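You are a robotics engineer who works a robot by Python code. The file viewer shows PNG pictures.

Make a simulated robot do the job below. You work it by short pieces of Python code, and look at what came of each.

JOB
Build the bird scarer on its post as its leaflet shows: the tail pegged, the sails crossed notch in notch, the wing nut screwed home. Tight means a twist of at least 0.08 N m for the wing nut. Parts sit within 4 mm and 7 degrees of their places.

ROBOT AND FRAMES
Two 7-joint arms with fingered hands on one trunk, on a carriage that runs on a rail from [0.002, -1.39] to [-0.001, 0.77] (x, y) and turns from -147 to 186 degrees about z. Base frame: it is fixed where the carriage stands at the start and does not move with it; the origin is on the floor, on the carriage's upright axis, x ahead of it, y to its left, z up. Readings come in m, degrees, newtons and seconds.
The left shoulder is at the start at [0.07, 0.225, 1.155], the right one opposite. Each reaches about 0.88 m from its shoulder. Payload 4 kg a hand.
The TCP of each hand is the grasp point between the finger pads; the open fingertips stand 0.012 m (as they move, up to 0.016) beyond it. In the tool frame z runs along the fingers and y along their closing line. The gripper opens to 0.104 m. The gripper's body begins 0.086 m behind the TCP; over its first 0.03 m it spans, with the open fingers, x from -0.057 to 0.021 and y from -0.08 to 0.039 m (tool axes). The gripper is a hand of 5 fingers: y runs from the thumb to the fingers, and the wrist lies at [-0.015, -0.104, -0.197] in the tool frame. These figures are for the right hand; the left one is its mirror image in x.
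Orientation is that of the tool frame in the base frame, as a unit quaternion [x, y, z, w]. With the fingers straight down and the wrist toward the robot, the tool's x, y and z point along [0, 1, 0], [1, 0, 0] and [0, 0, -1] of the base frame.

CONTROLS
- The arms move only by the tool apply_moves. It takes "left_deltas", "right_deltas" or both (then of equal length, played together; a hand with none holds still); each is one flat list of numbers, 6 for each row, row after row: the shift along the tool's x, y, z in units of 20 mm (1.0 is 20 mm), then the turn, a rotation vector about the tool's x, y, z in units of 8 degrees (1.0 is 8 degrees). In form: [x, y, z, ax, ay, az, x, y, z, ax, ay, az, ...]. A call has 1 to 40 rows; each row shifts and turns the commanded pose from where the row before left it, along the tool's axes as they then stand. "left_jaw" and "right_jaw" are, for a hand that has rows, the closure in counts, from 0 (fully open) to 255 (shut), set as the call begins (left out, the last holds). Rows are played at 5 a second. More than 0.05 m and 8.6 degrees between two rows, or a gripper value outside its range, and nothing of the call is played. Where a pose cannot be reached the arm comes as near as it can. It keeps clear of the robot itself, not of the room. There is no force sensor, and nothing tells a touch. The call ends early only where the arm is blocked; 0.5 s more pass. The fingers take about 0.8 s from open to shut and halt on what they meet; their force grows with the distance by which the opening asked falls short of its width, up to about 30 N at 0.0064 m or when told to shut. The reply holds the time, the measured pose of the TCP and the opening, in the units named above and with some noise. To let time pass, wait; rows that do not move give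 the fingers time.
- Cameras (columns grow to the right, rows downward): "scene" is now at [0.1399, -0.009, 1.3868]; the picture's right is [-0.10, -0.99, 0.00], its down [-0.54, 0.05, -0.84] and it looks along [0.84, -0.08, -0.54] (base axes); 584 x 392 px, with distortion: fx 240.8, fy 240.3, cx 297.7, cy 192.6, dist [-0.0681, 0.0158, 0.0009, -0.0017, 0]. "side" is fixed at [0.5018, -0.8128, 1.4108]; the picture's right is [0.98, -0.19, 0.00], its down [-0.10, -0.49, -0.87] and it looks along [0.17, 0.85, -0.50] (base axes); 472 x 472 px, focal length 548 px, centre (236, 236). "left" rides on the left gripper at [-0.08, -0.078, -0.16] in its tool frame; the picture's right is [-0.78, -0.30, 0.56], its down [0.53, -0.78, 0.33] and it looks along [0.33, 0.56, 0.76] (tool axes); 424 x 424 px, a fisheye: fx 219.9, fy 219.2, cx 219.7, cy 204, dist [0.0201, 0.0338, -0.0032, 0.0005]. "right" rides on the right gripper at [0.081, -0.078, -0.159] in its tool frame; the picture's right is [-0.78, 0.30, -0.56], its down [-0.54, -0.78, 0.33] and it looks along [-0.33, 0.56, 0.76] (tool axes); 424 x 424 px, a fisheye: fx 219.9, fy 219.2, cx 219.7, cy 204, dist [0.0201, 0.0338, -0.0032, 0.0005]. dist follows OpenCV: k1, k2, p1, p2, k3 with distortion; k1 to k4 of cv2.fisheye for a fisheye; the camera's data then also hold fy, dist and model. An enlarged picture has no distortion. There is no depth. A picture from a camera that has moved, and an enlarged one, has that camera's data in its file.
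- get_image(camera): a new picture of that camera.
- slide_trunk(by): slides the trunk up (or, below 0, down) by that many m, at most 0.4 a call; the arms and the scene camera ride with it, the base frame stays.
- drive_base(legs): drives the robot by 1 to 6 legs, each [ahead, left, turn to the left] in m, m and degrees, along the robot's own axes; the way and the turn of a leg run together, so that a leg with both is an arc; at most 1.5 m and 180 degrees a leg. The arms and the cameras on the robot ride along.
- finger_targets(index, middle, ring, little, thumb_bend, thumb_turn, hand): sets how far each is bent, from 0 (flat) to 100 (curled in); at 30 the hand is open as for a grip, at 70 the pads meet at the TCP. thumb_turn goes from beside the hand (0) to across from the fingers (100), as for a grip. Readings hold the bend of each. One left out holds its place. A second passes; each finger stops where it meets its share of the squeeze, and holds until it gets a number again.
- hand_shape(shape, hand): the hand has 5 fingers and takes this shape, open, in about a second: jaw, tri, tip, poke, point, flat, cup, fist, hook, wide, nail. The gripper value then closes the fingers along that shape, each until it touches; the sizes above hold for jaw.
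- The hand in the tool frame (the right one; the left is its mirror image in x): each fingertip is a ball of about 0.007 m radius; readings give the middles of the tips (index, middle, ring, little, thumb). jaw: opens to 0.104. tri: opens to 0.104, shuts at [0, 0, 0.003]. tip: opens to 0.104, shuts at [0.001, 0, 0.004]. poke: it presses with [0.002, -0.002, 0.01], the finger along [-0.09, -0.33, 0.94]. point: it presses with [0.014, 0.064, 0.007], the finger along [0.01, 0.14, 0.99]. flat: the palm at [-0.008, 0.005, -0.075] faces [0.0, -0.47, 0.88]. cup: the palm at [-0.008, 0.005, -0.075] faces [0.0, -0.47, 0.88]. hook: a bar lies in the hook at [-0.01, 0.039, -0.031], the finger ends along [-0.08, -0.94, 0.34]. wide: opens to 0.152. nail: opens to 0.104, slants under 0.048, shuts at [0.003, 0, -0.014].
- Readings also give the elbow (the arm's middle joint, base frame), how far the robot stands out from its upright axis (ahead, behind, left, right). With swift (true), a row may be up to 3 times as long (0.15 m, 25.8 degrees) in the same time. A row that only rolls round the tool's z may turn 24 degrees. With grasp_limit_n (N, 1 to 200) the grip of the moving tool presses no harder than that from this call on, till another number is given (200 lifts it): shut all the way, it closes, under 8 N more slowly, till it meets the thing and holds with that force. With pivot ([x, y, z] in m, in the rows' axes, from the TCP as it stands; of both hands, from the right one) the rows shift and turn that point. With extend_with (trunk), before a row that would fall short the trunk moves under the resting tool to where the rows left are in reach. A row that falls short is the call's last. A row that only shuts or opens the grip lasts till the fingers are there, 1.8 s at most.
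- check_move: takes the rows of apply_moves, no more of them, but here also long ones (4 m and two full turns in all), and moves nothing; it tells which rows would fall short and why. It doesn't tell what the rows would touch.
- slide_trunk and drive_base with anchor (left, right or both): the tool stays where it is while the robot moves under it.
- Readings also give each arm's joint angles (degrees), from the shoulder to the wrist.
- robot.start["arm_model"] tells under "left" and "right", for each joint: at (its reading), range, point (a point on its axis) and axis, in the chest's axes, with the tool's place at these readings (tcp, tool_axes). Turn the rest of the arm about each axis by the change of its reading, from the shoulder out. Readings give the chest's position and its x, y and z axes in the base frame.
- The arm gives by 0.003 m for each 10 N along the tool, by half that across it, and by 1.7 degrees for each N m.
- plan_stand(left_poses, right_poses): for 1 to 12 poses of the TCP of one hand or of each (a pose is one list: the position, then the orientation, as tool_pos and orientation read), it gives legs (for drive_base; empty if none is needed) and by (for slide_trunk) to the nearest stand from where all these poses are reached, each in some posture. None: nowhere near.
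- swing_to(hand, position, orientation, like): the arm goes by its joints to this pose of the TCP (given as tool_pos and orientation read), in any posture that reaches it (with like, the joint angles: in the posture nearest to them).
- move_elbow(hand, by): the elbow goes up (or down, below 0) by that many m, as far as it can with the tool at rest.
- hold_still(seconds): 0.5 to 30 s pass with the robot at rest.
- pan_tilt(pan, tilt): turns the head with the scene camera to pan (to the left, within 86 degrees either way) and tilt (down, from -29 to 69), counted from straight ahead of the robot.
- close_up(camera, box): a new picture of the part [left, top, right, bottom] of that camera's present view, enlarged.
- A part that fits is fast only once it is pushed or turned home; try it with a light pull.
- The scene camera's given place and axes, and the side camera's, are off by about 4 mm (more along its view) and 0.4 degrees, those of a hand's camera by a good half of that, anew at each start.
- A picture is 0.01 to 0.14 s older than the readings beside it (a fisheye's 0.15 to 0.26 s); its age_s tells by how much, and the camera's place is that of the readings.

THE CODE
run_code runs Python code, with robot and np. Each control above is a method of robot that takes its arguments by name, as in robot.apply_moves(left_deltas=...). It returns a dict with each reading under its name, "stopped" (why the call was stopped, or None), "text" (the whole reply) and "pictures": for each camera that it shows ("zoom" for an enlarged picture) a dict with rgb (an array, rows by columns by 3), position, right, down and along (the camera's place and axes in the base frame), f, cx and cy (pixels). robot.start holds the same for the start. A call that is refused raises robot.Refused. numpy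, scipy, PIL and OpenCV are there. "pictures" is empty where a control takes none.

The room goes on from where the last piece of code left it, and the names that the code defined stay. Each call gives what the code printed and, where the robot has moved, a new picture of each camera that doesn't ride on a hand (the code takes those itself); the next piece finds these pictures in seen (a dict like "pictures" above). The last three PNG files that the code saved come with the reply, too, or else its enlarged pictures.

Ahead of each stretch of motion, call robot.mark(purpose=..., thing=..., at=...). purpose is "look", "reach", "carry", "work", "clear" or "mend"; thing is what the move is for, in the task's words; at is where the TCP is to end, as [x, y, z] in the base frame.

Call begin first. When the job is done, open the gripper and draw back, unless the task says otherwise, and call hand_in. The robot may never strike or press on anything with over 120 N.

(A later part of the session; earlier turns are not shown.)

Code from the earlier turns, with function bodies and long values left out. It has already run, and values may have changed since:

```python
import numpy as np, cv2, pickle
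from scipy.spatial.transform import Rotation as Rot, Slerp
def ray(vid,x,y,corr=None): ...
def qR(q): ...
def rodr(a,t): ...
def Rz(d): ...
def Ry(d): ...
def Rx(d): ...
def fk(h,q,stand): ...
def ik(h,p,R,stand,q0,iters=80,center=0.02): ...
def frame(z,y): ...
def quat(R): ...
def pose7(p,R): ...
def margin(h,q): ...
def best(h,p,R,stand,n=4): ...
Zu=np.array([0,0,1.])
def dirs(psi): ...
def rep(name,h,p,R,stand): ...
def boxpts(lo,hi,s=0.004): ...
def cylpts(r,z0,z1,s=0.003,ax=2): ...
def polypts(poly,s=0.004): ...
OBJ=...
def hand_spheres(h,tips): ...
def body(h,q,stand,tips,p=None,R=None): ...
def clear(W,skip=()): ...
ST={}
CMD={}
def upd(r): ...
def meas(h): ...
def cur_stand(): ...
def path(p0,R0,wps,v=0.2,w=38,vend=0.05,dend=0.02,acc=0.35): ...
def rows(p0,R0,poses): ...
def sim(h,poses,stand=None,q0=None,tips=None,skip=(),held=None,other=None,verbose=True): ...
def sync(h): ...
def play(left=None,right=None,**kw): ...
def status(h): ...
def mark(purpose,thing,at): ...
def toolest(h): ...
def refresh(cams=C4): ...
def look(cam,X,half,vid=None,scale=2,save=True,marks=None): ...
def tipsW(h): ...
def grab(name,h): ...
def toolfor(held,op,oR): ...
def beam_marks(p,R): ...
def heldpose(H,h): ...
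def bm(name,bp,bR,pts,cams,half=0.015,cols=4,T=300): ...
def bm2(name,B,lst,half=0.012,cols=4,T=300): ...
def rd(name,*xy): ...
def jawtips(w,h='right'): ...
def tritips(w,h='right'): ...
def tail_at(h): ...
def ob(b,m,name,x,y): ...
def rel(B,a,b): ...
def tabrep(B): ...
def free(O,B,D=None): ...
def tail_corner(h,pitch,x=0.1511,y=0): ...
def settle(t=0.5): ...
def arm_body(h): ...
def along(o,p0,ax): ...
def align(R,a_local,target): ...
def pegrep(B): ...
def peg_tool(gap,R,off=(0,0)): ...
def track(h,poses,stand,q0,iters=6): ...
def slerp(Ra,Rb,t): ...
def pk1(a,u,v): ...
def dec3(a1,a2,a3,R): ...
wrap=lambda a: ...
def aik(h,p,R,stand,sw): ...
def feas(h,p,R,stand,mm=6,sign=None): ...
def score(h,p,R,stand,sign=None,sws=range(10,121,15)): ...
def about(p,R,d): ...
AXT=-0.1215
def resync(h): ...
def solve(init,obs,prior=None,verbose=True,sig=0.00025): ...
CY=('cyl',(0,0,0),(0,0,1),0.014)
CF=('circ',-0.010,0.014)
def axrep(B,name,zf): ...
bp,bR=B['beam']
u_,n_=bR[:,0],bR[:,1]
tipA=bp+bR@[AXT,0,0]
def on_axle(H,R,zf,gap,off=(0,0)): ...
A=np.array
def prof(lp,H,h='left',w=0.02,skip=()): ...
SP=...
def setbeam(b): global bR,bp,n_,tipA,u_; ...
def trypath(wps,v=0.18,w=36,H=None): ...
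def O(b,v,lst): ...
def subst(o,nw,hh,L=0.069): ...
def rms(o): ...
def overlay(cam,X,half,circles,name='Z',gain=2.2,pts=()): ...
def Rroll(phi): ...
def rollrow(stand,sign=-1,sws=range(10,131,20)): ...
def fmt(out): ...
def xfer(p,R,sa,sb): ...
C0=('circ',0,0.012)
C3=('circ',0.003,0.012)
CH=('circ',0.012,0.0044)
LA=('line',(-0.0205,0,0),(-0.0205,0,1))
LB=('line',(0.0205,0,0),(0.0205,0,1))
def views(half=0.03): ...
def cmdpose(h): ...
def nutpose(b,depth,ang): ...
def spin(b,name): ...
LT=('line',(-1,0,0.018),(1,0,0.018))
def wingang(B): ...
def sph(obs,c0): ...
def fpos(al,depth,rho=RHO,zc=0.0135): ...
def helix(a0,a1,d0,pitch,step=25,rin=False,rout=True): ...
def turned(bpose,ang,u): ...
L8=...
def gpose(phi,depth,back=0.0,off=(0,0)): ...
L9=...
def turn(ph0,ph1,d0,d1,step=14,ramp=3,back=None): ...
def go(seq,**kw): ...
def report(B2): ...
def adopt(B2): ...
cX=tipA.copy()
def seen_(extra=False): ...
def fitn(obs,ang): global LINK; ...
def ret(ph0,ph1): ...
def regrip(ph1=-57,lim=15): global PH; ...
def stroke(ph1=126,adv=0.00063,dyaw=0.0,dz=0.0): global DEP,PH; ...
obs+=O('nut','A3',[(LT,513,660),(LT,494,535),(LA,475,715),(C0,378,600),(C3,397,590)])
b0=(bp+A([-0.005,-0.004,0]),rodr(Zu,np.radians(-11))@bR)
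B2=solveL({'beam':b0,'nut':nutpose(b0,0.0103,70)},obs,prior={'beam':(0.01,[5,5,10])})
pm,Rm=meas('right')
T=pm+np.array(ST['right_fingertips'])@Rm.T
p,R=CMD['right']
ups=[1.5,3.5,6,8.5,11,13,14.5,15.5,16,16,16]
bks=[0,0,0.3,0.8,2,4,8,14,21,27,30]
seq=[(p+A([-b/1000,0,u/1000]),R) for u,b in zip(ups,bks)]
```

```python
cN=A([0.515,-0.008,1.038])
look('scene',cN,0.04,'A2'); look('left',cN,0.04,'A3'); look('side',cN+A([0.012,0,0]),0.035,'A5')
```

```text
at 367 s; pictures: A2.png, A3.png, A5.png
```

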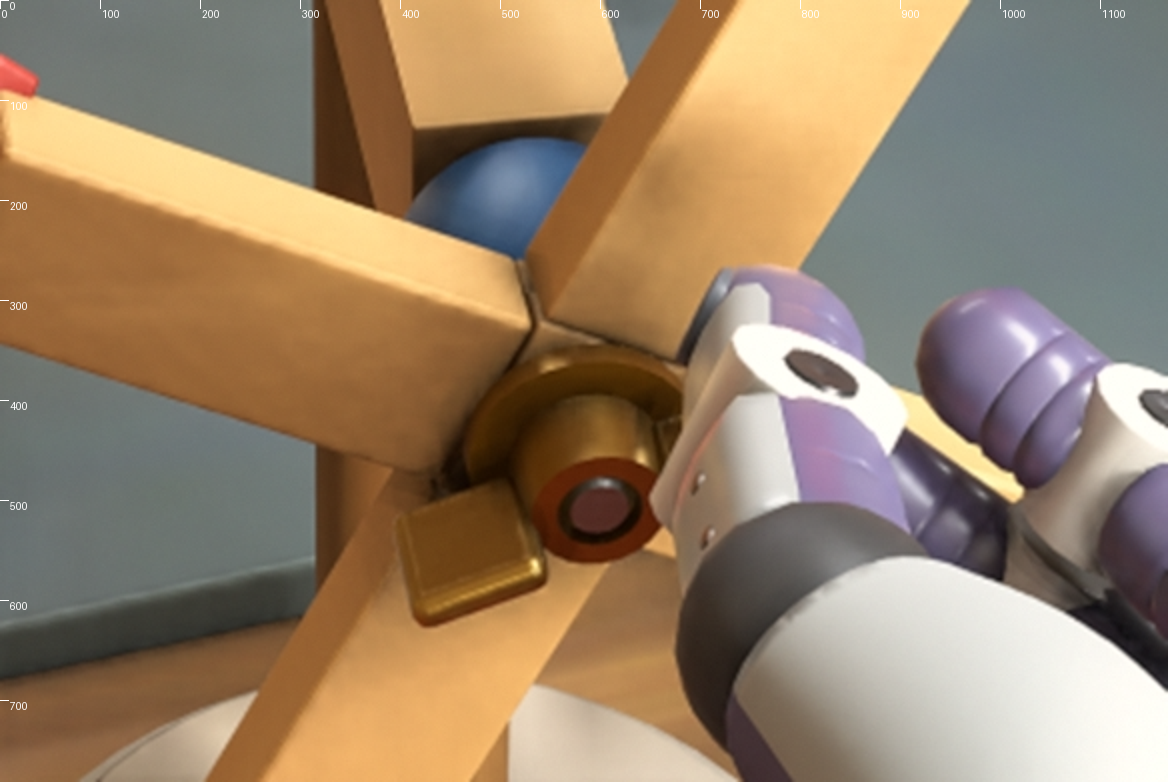

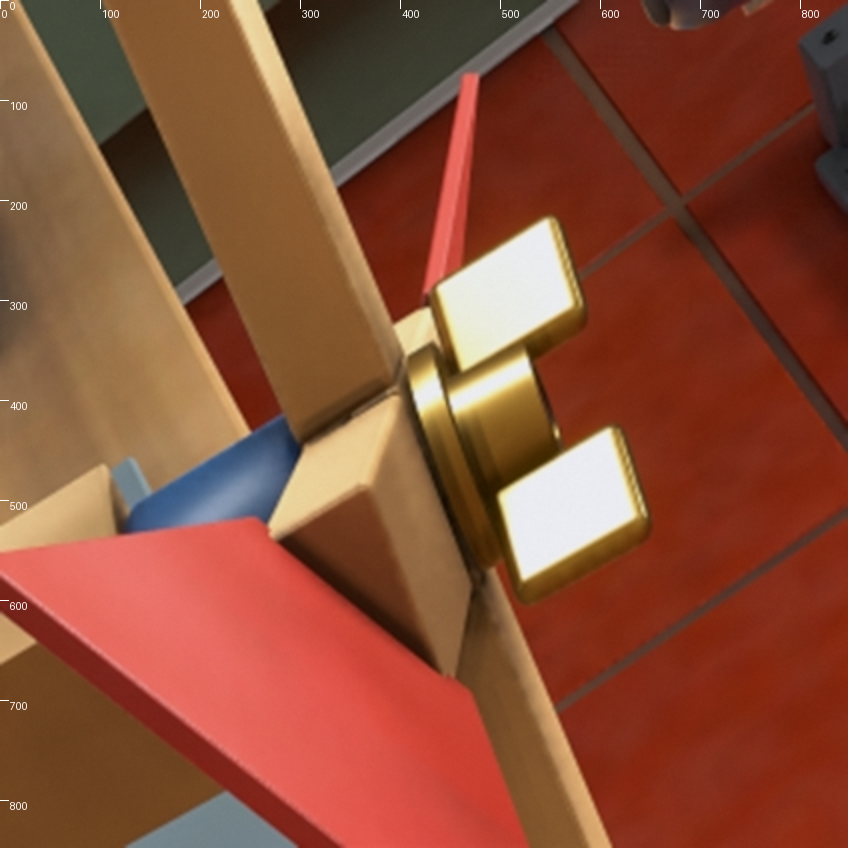

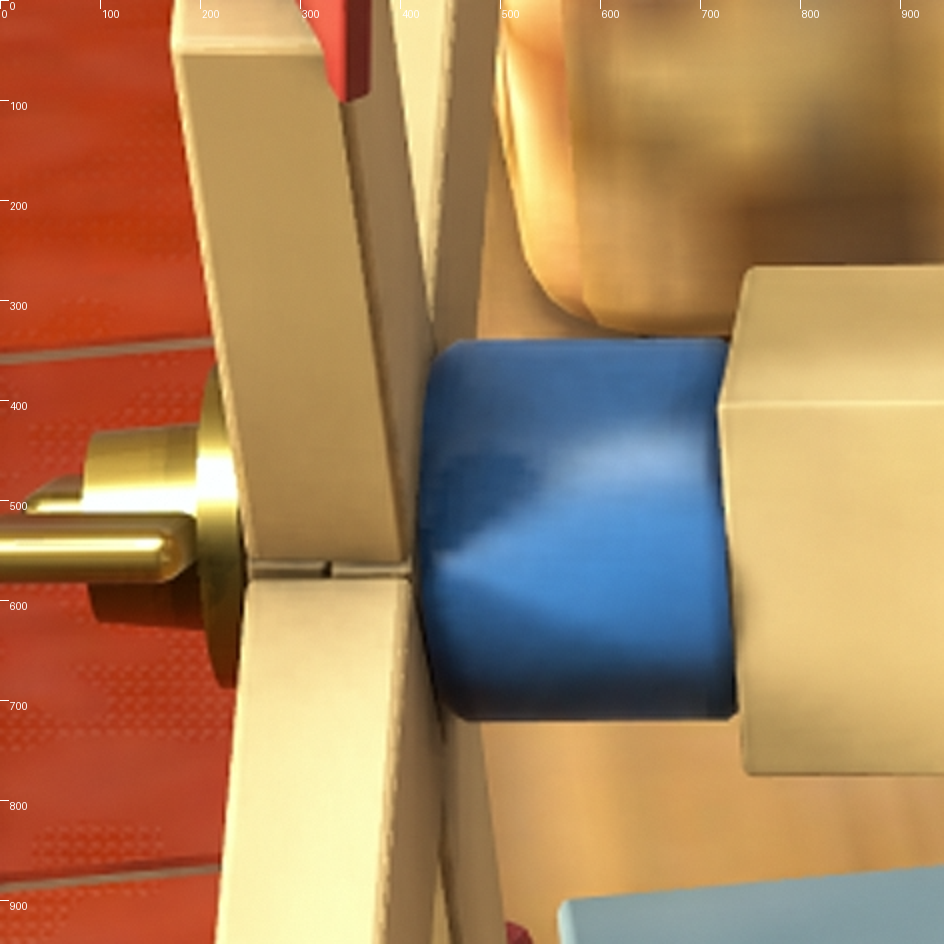

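```python
obs=rd('M',(157,174),(560,276),(746,133),(1089,143))
obs+=O('beam','A5',[((-0.075,-0.0117,0.015),719,405),((-0.075,0.0117,0.015),745,267),((-0.075,-0.0117,-0.015),744,775)])
obs+=O('beam','A2',[((-0.075,0.0117,0.015),413,128)])
obs+=O('nut','A2',[((0,0,0.012),599,508),(C3,595,362),(C0,595,346),(C3,472,460),(LA,406,570),(LT,490,609)])
obs+=O('nut','A3',[(LT,570,250),(LT,637,470),(LB,490,249),(LA,590,572),(C0,407,365),(C3,449,400)])
obs+=O('nut','A5',[(C3,196,500),(C3,203,620),(C3,225,687)])
obs+=O('nut','A1',[(LT,391,472)])
b0=(A([0.620,-0.026,1.0346]),rodr(Zu,np.radians(-7))@bR)
LINK=(0.0105,67); B2=solveL({'beam':b0,'nut':nutpose(b0,0.0105,67)},obs,prior={'beam':(0.01,[5,5,10])})
print(rel(B2,'nut','beam')[0][0]-AXT,wingang(B2))
print({k:v[0] for k,v in OBJ.items()}); print(SP if not hasattr(SP,'shape') or SP.size<20 else SP.shape, CY, CF)
```

```text
res mm [0.34 0.24 0.15 0.21 0.09 0.18 0.16 0.33 0.67 0.27 0.03 0.28 0.21 0.7  0.37 0.28 0.09 0.16 0.45 0.16 0.02 0.04 0.31 0.37]
 cams {'left': [0.4, -0.4, -0.2], 'scene': [-0.1, -0.1, -0.1], 'side': [0.0, 0.0, 0.0]}
  beam [ 0.6201 -0.026   1.0343] ypr [-10.02   0.1    0.2 ] d [ 0.1  0.  -0.3] [-1.  -0.8 -0.1] sd [0.16 0.39 0.23] [0.55 0.07 0.12]
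  nut [ 0.5114 -0.0067  1.0345] ypr [-99.98 -22.07  89.89] d [-0.   0.  -0.6] [-0.  -0.   0.7] sd [30.   30.    0.17] [20.  20.   0.7]
0.011056689483866261 67.7351029656606
{'post': 'post', 'beam': 'beam', 'tail': 'tail', 'peg': 'peg', 'spacer': 'spacer', 'nut': 'nut', 's1': 'sail', 's2': 'sail', 'room': 'room'}
[(0, 0, 0), (0.069, 0.01, 0.006), (0.069, -0.01, 0.006), (-0.069, 0.01, 0.006), (-0.069, -0.01, 0.006), (-0.0117, 0.01, 0.006), (-0.0117, -0.01, 0.006)] ('cyl', (0, 0, 0), (0, 0, 1), 0.014) ('circ', -0.01, 0.014)
at 367 s; pictures: none, as the robot has not moved
```

```python
setbeam(B2['beam']); OBJ['nut']=('nut',)+B2['nut']; DEP=0.0111; OFF=(0.0,0.0); BEFORE=B2
p0,R0,a,b=cmdpose('right'); CMD['right']=(p0,R0)
Q=Rroll(0).T@R0; ph0=126; ph1=-11
e=p0-gpose(ph0,DEP,0.035,OFF)[0]; Re=R0@Rroll(ph0).T; print(e*1000,np.degrees(Rot.from_matrix(Re).as_rotvec()))
angs=[122,113,99,83,66,49,32,17,4,-5,-10,-11,-11,-11,-11]; backs=[35,35,34,33,32,30,28,26,23,19,14,9,5,2,0]
ks=[0.97,0.9,0.78,0.63,0.47,0.32,0.19,0.09,0.03,0,0,0,0,0,0]
seq=[]
for a_,b_,k in zip(angs,backs,ks):
    p,R=gpose(a_,DEP,b_/1000,OFF); seq.append((p+e*k,slerp(np.eye(3),Re,k)@R))
mark('reach','wing nut',seq[-1][0])
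go(seq,swift=True,right_jaw=140); PH=ph1
cX=tipA+u_*0.0 if False else cX
refresh(); cN=tipA+u_*0.003
bm2('M',{'beam':(bp,bR)},L9,half=0.012); mk=[tipA+u_*(DEP-0.012)]+list(tipsW('right')[[0,1,4]])
look('side',cN,0.04,'A1',marks=mk); look('right',cN,0.04,'A4',marks=mk)
```

```text
[ -1.6571 -17.5991  36.31  ] [0.0372 0.7677 7.0714]
right t 370.0 pos [ 0.4986 -0.005   1.0339] err mm [-0.3 -0.3  0.2] deg [-0.04 -0.3   0.18] w 0.0462 q [61.6, 23.2, -99.8, 109.3, 105.8, 74.9, -79.0]
at 370 s; pictures: scene, side, M.png, A1.png, A4.png
```

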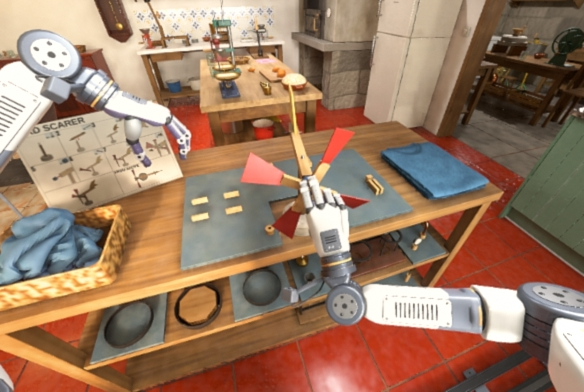

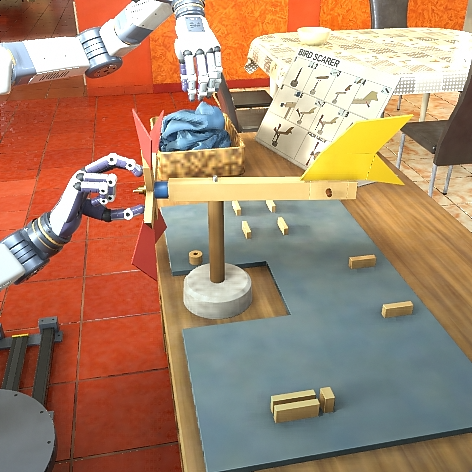

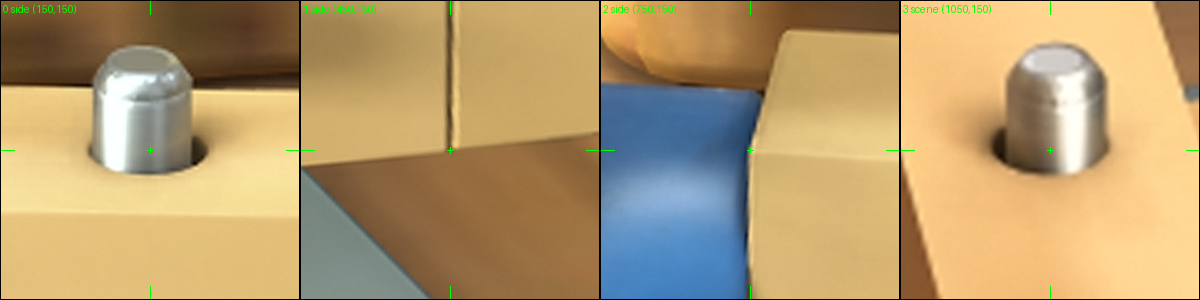

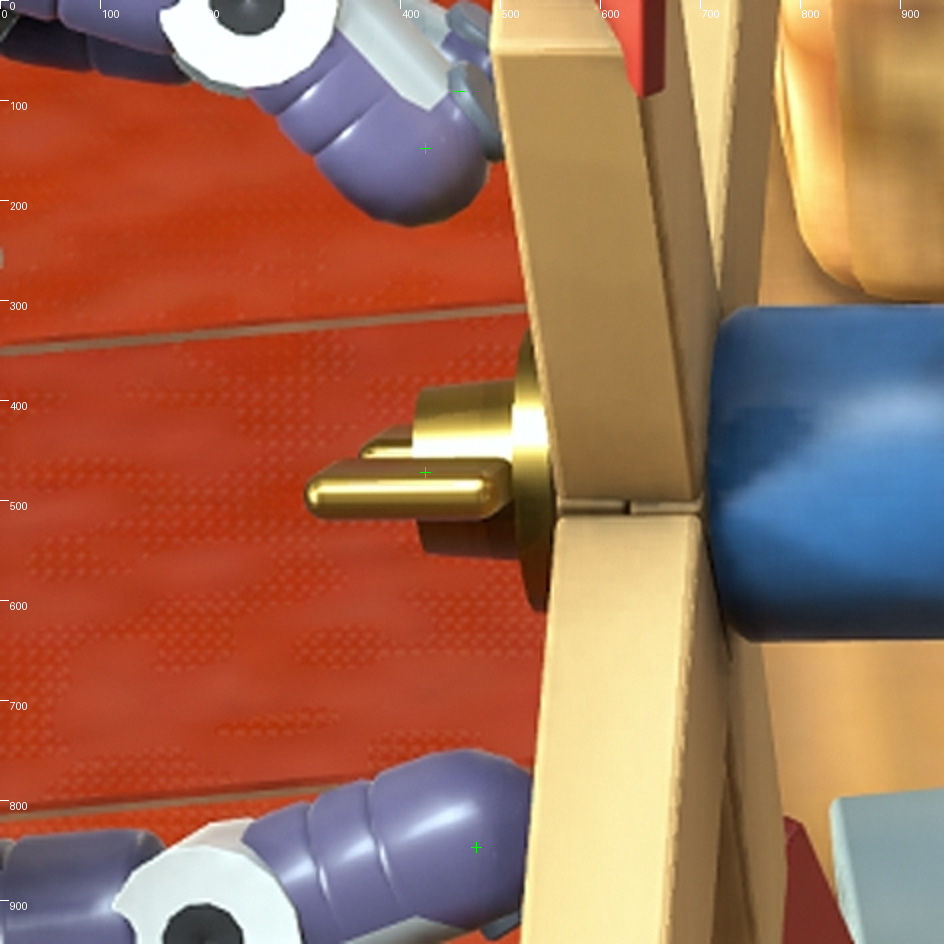

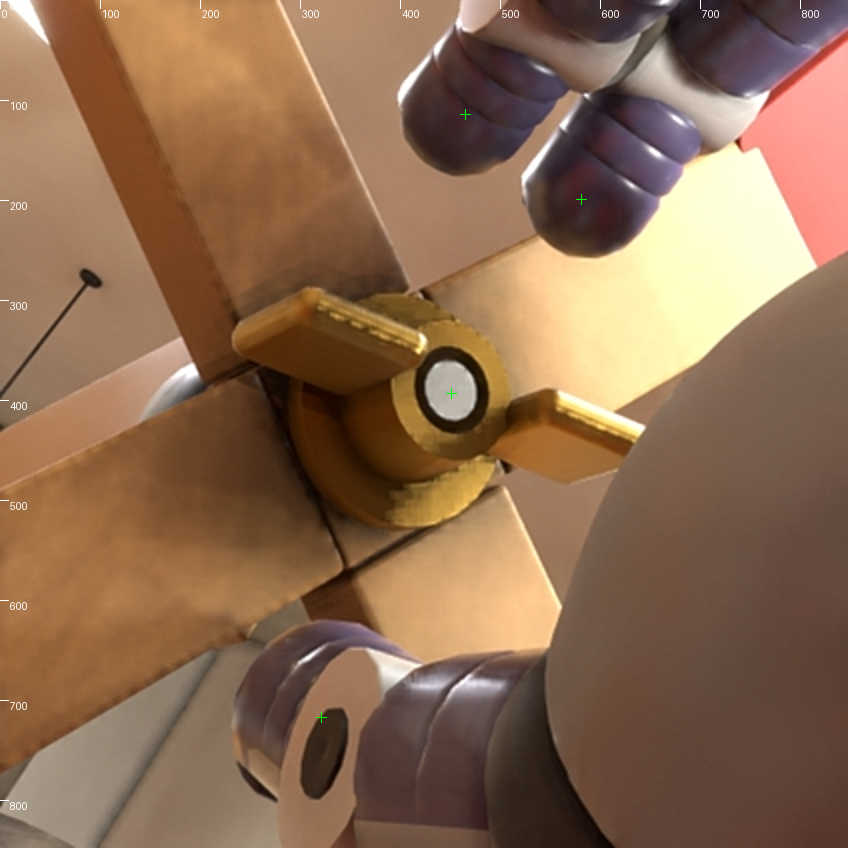

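```python
def snap():
    refresh(); bm2('M',{'beam':(bp,bR)},L9,half=0.012)
    look('side',cN,0.04,'A1'); look('left',cN,0.04,'A3')
mark('work','wing nut',gpose(PH+30,DEP,off=OFF)[0])
play(right=[CMD['right']],right_jaw=243,grasp_limit_n=20)
T=np.array(ST['right_fingertips'])[[0,1,4]]*1000; print(T)
ok=4<T[0,1]<15 and 8<T[1,1]<16.5 and -16.5<T[2,1]<-7
if ok:
    seq=[gpose(PH+a,DEP,0,OFF) for a in (2,6,11,16,21,26,29,30)]
    go(seq); PH+=30
    print(np.array(ST['right_fingertips'])[[0,1,4]]*1000)
snap()
```

```text
right t 371.6 pos [ 0.4981 -0.0051  1.0337] err mm [-0.8 -0.4  0. ] deg [-0.09 -0.25  0.01] w 0.0126 q [61.5, 23.2, -99.8, 109.3, 105.8, 75.0, -79.0]
[[ 8.   9.7  3. ]
 [-9.1 12.4  2.9]
 [ 1.  -9.9  1. ]]
right t 373.7 pos [ 0.4983 -0.0042  1.035 ] err mm [-0.7  0.1  1.3] deg [-0.46 -0.08  0.06] w 0.0096 q [52.2, 15.6, -91.7, 105.8, 106.7, 86.2, -63.2]
[[ 7.3  4.   1.6]
 [-8.1 12.9  3.5]
 [-0.2 -7.3  0.6]]
at 374 s; pictures: scene, side, M.png, A1.png, A3.png
```

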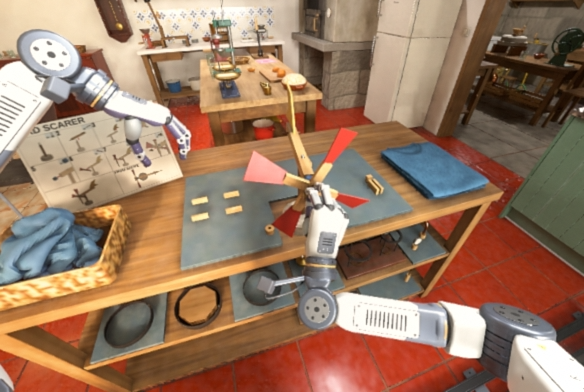

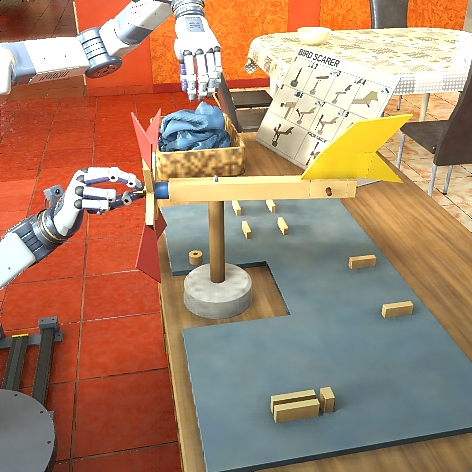

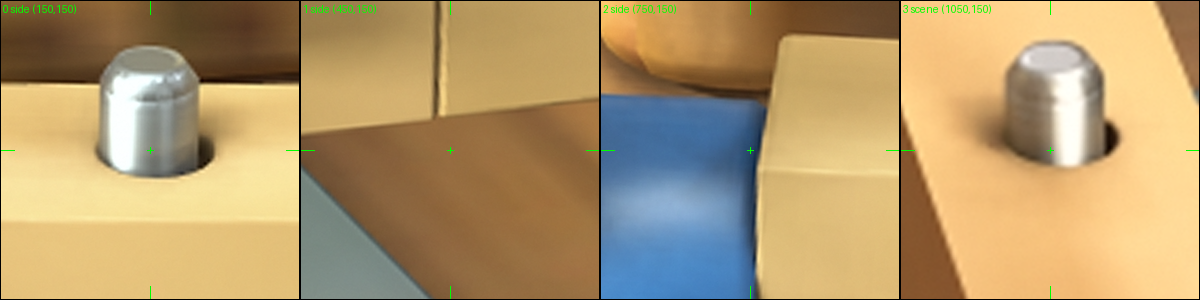

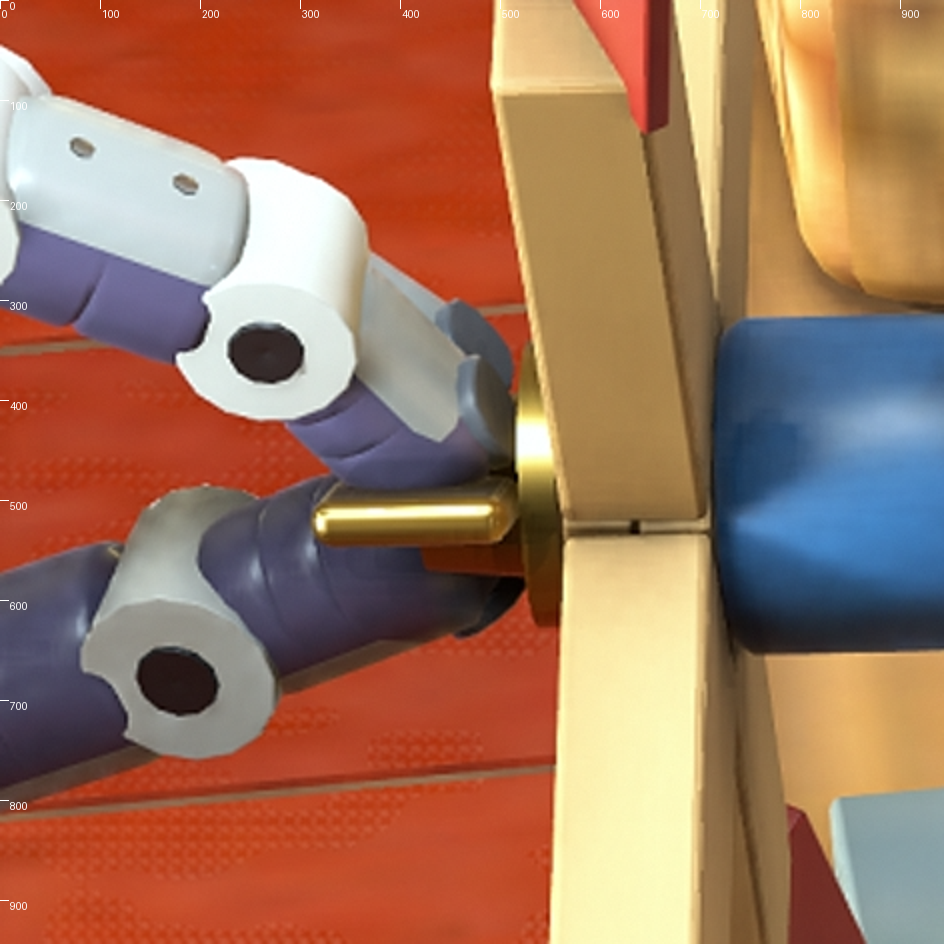

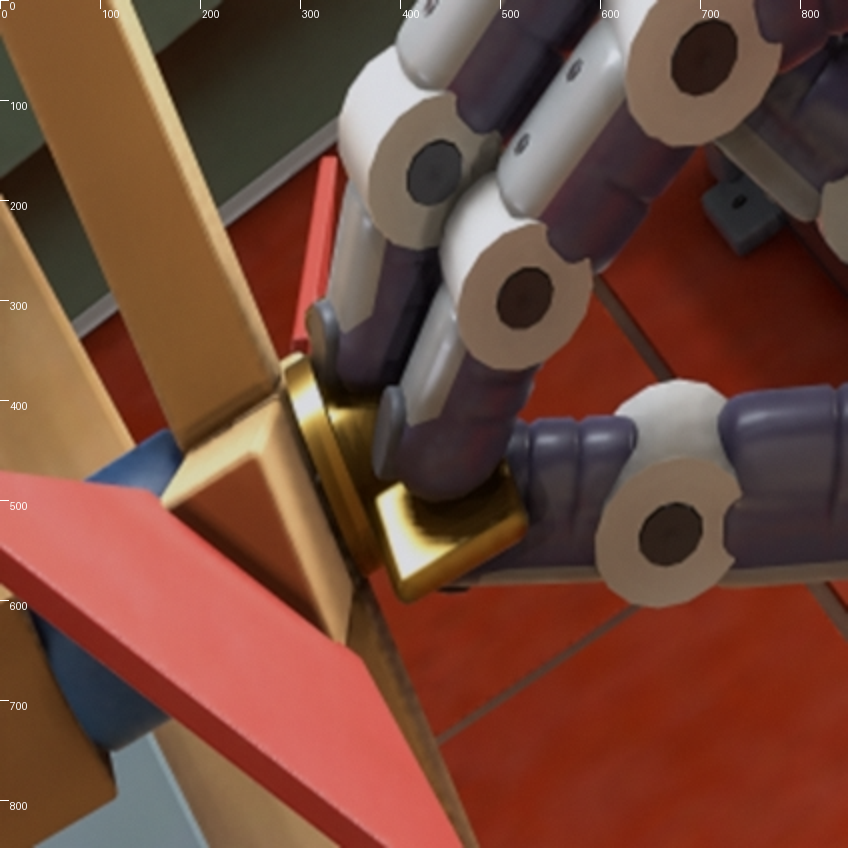

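```python
p,R,a,b=cmdpose('right'); CMD['right']=(p,R)
bks=[0,0,0,2,8,20,38,60,82,100,112,118]
seq=[(p-u_*b/1000+A([0,-0.02,-0.01])*max(0,(b-30)/88)**1.5,R) for b in bks]
mark('clear','wing nut',seq[-1][0])
go(seq,right_jaw=60)
refresh(); bm2('M',{'beam':(bp,bR)},L9,half=0.012)
look('side',cN,0.04,'A1'); look('right',cN,0.09,'A4')
```

```text
right t 378.1 pos [ 0.3822 -0.0053  1.0247] err mm [-0.5 -1.7  0.8] deg [ 0.01  0.01 -0.02] w 0.0778 q [45.4, 24.9, -98.9, 123.8, 96.4, 93.9, -70.8]
at 378 s; pictures: scene, side, M.png, A1.png, A4.png
```

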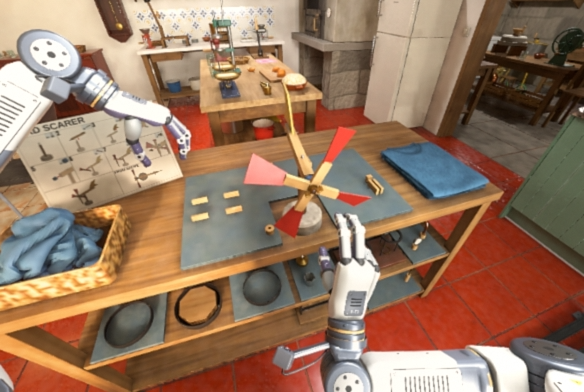

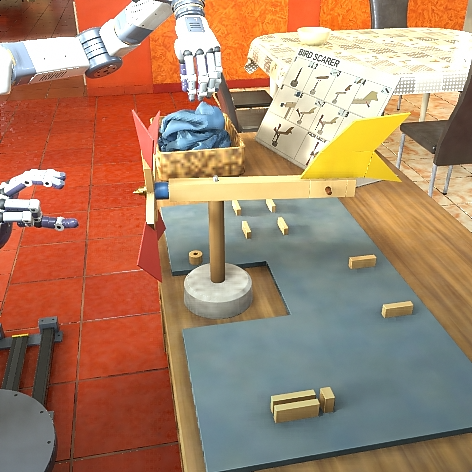

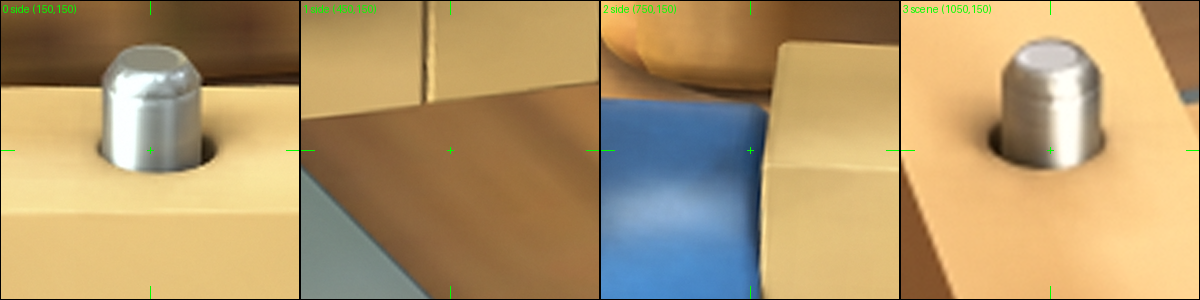

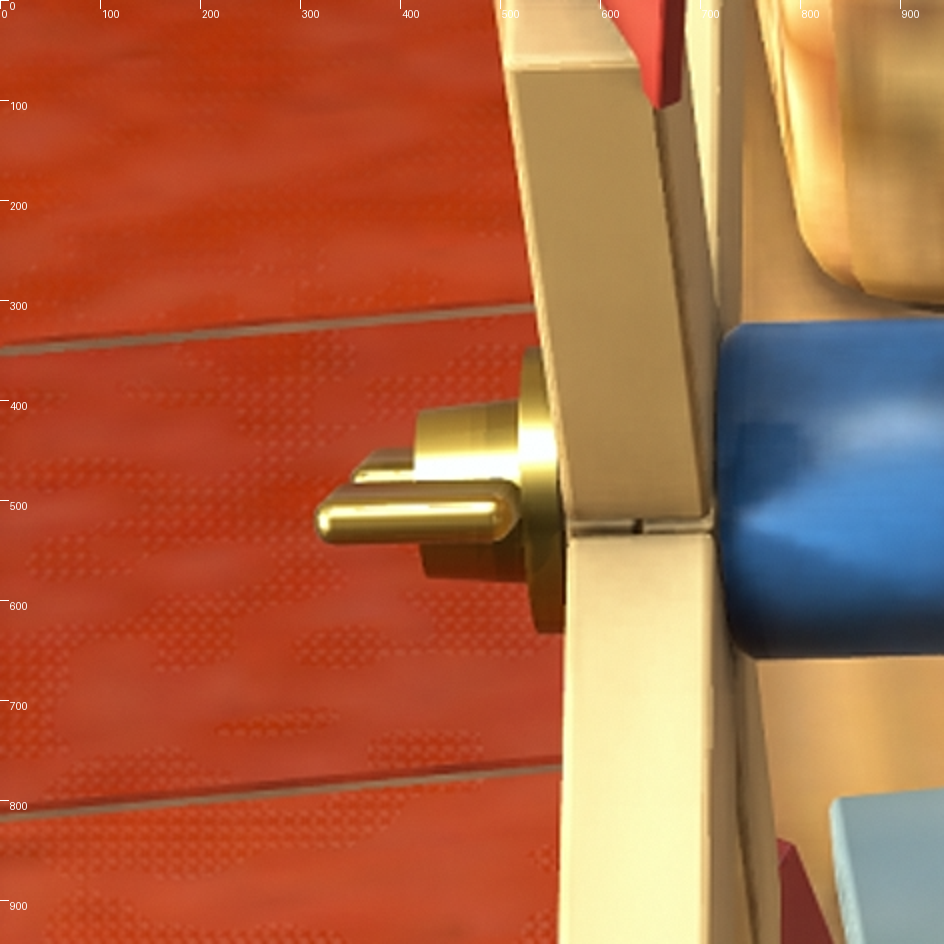

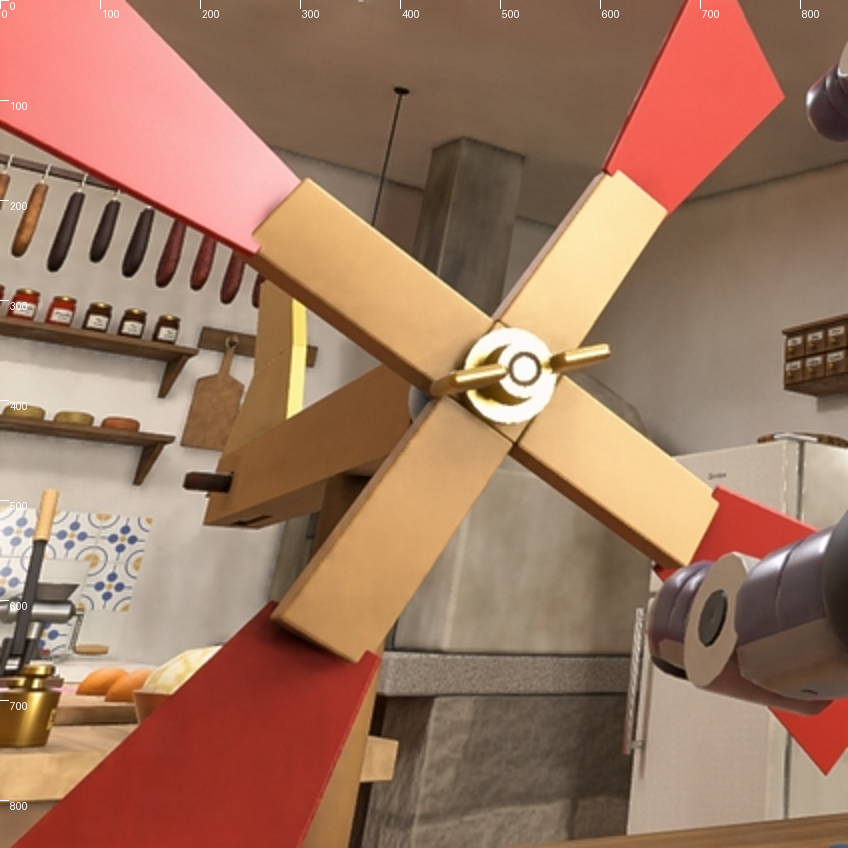

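```python
look('scene',cN,0.085,'A2')
print(L8)
rear=bp+bR@A([0.185,0,0])
look('side',rear+A([0,0,0.03]),0.09,'A5'); look('left',rear,0.07,'A3')
```

```text
[('side', 'beam', (0, 0, 0.015)), ('side', 'beam', (0.21, -0.0117, -0.015)), ('side', 'beam', (-0.075, -0.0117, 0.015)), ('scene', 'beam', (0, 0, 0.015)), ('scene', 'beam', (0.18, 0.027, 0)), ('scene', 'beam', (-0.075, 0.0117, 0.015)), ('side', 'beam', (0.18, -0.027, 0)), ('side', 'beam', (-0.075, -0.0117, -0.015))]
at 378 s; pictures: A2.png, A5.png, A3.png
```

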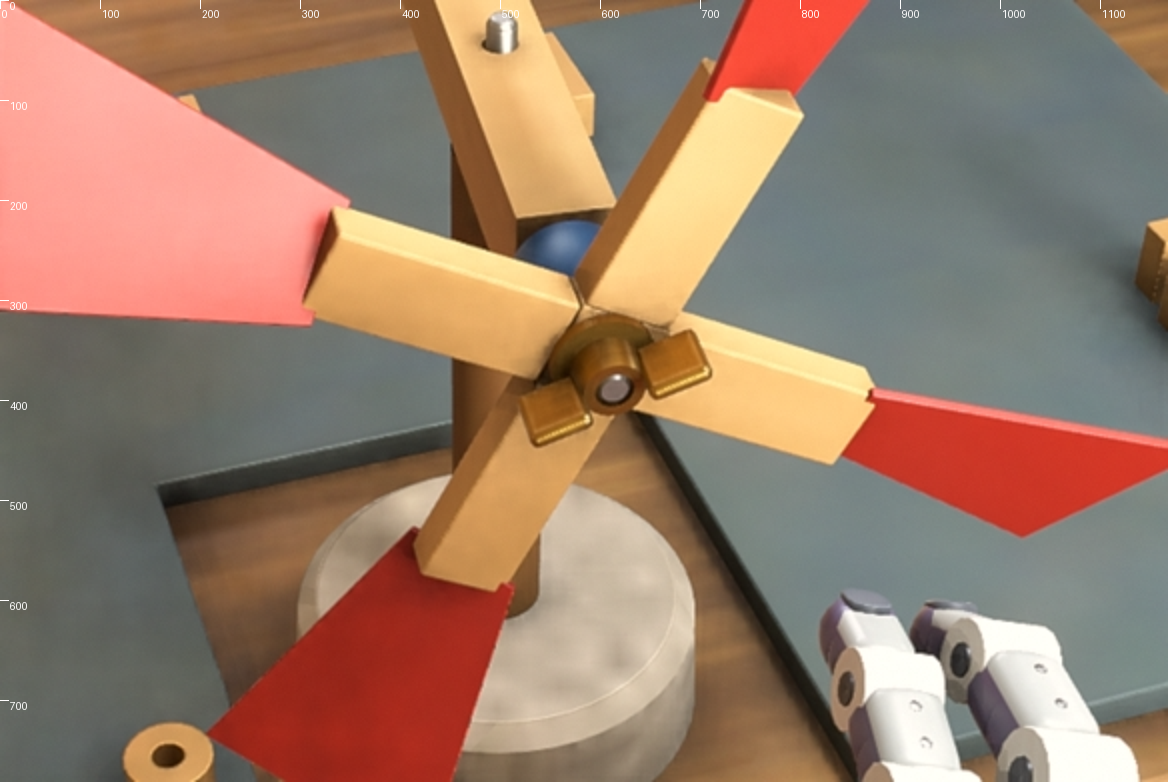

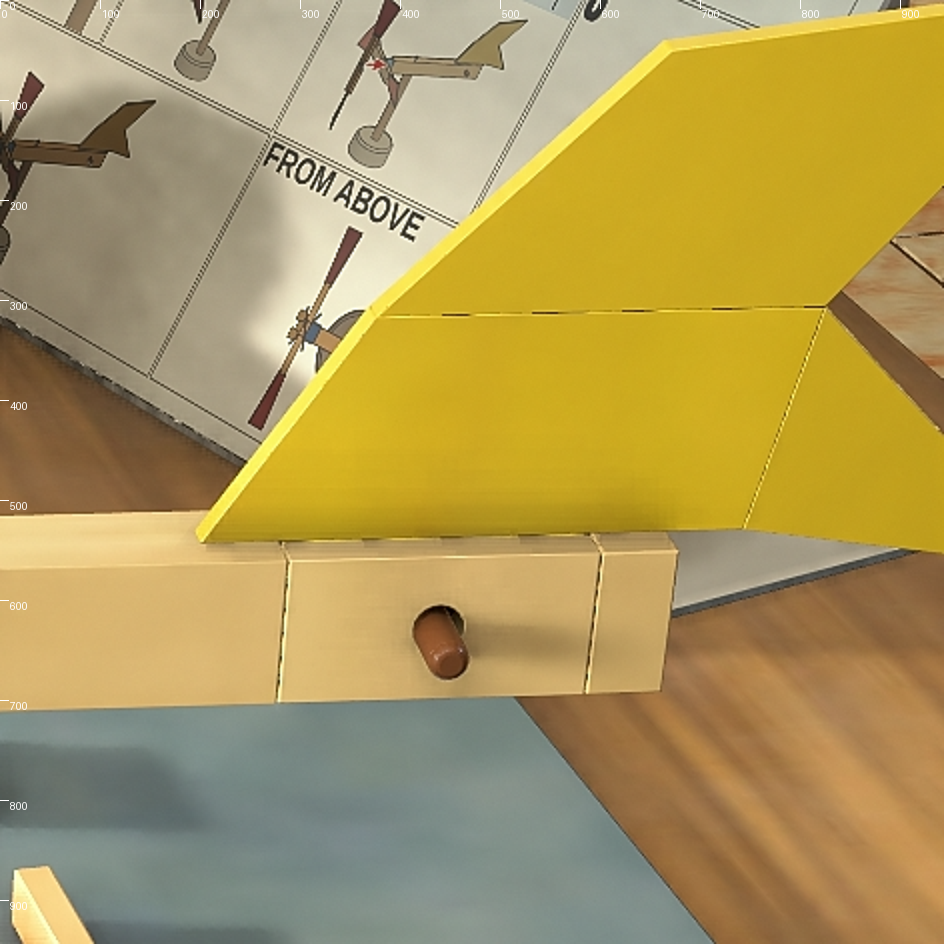

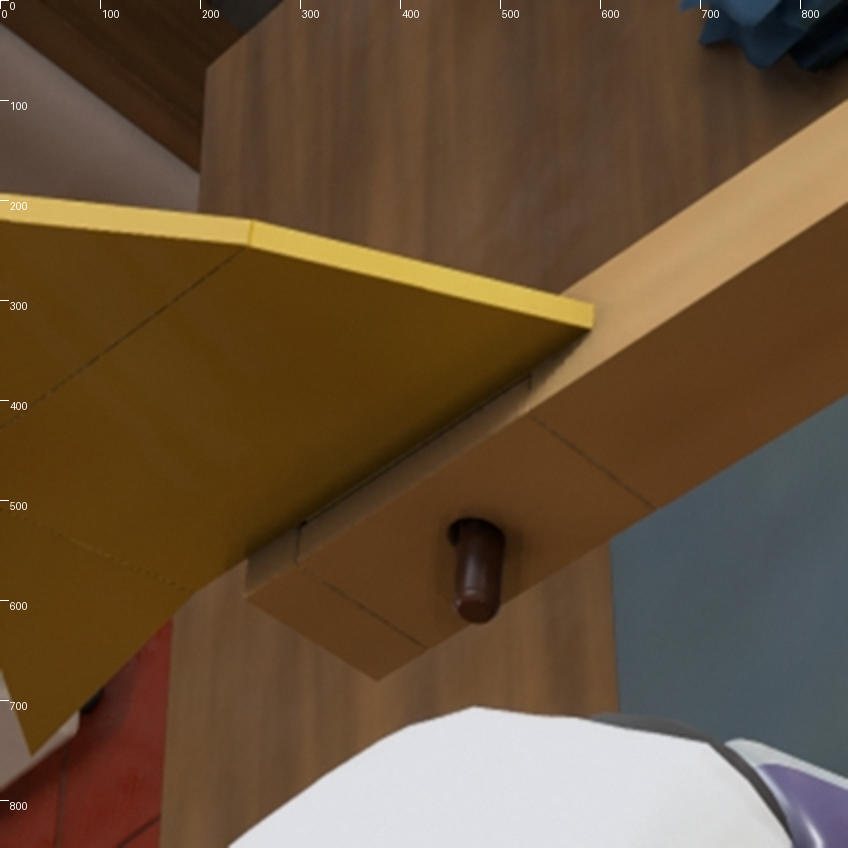

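```python
obs=rd('M',(156,150),(426,103),(762,167),(1047,141))
obs+=O('beam','A5',[((0.21,-0.0117,-0.015),586,694),((0.21,-0.0117,0.015),600,552),((0.18,-0.0117,0),438,628)])
obs+=O('beam','A3',[((0.21,0.0117,0.015),297,566),((0.21,0.0117,-0.015),427,647)])
obs+=O('beam','A2',[((-0.075,0.0117,0.015),516,218),((0,0,0.015),501,43)])
Bf=solve({'beam':(bp,bR)},obs,prior={'beam':(0.005,[5,5,10])})
b=Bf['beam']
for v,x,y in (('A5',450,662),('A3',475,607)):
    p,d=ray(v,x,y); p=b[1].T@(p-b[0]); d=b[1].T@d
    a0=A([0.18,0,-0.001]); M=np.c_[A([0,1,0]),-d]; s=np.linalg.lstsq(M,p-a0,rcond=None)[0]; print('peg end',v,round(s[0]*1000,1),'miss',np.linalg.norm(M@s-(p-a0))*1000)
def onface(v,x,y,xf=AXT+0.0118):
    p,d=ray(v,x,y); p=b[1].T@(p-b[0]); d=b[1].T@d; q=p+d*(xf-p[0])/d[0]; return q[1:]*1000
for v,S1_,S2_ in (('A4',[(307,179),(259,244),(718,503),(688,570)],[(618,171),(668,210),(284,620),(357,662)]),('A2',[(339,238),(303,302),(874,404),(833,464)],[(731,89),(803,115),(421,572),(495,591)])):
    an=[]
    for S in (S1_,S2_):
        q=A([onface(v,*s) for s in S]); c0=q[:2].mean(0); c1=q[2:].mean(0); dd=c1-c0; an.append(np.degrees(np.arctan2(dd[1],dd[0]))); print(v,'centre',((c0+c1)/2).round(1),'len',np.linalg.norm(dd).round(1))
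    print(v,'crossing',round((an[1]-an[0])%180,1))
print('post first seen',OBJ['post'][1] if 'post' in OBJ else None)
look('scene',A([0.72,0.46,0.93]),0.2,'A6')
```

```text
res mm [0.09 0.21 0.24 0.19 0.16 0.33 0.06 0.61 0.57 0.29 0.26]
 cams {'left': [0.2, 0.2, 0.5], 'scene': [-0.3, 0.1, -0.4], 'side': [0.0, -0.0, 0.0]}
  beam [ 0.6206 -0.0262  1.0341] ypr [-6.95  0.45 -0.95] d [ 0.5 -0.2 -0.1] [-1.2  0.3  3.1] sd [0.17 0.43 0.26] [0.61 0.08 0.15]
peg end A5 -24.5 miss 0.5933498679756034
peg end A3 27.0 miss 0.8294999965050065
A4 centre [-1.4 -1. ] len 138.0
A4 centre [-1.  -0.5] len 138.4
A4 crossing 89.7
A2 centre [0.1 1. ] len 138.5
A2 centre [-0.1  0.8] len 140.2
A2 crossing 89.8
post first seen [ 0.6189 -0.0229  0.    ]
at 378 s; pictures: A6.png
```

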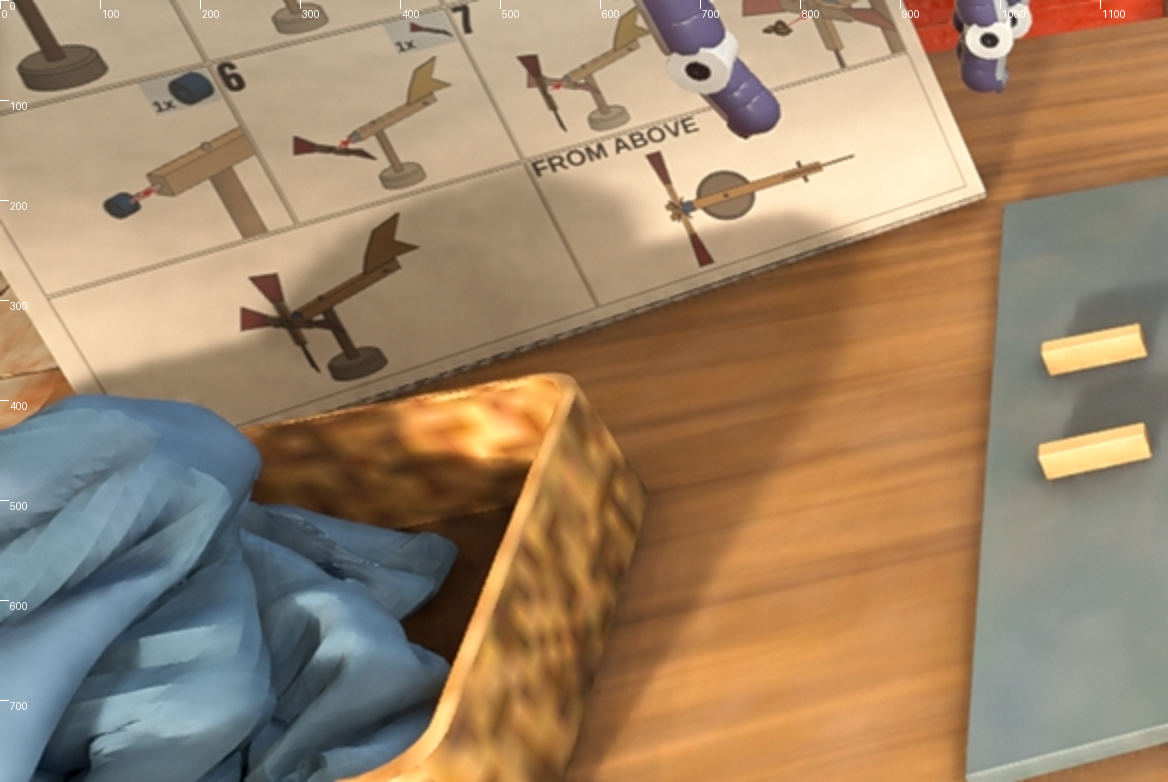

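```python
pe=b[0]+b[1]@A([0.18,0.015,0])
look('right',pe,0.03,'A4'); look('scene',pe,0.03,'A2')
```

```text
at 378 s; pictures: A4.png, A2.png
```

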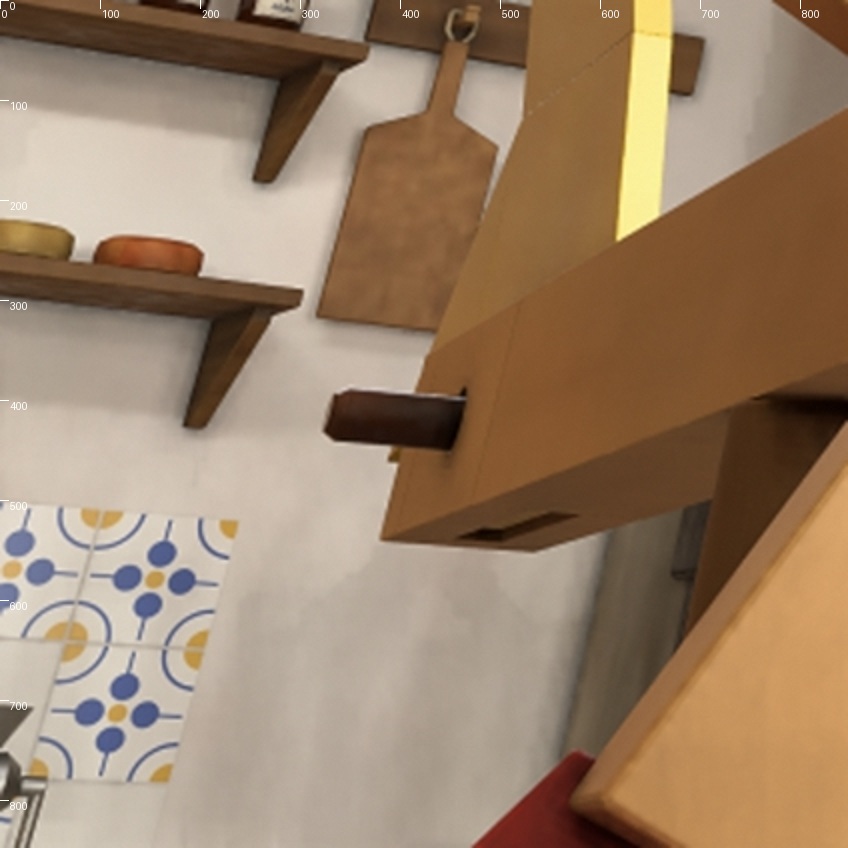

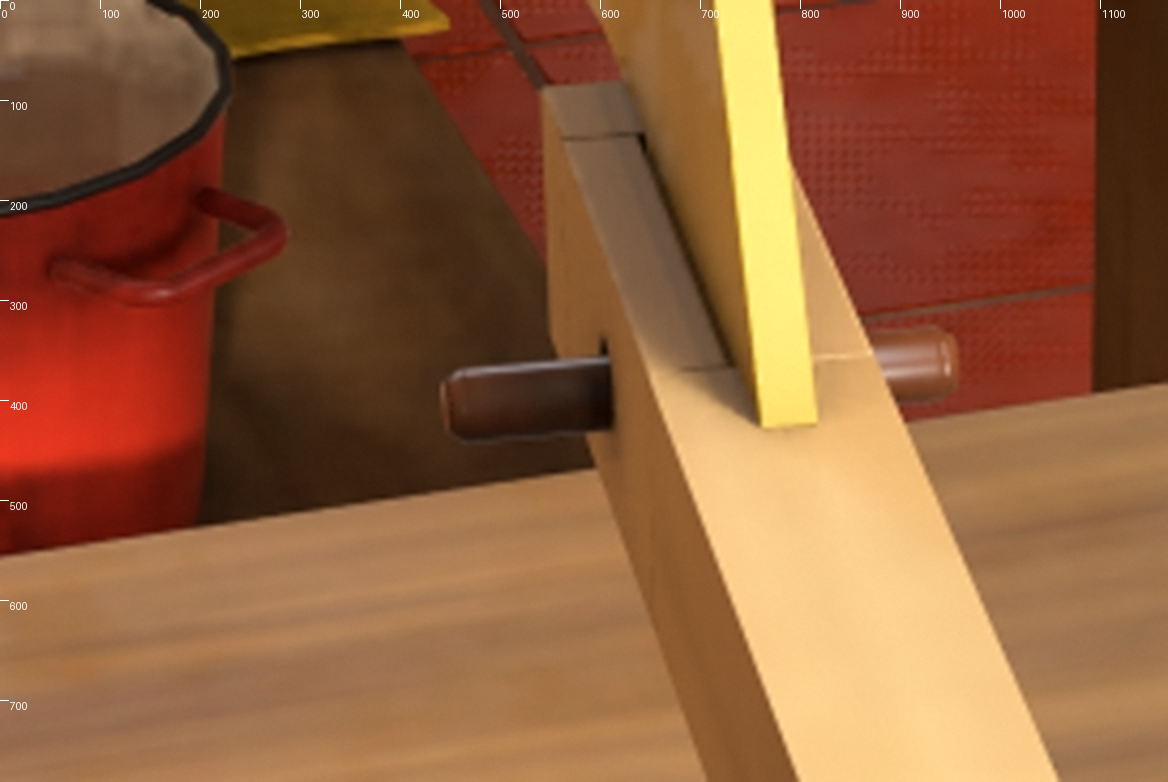

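Request:
hand_in()

```text
Handed in.
```

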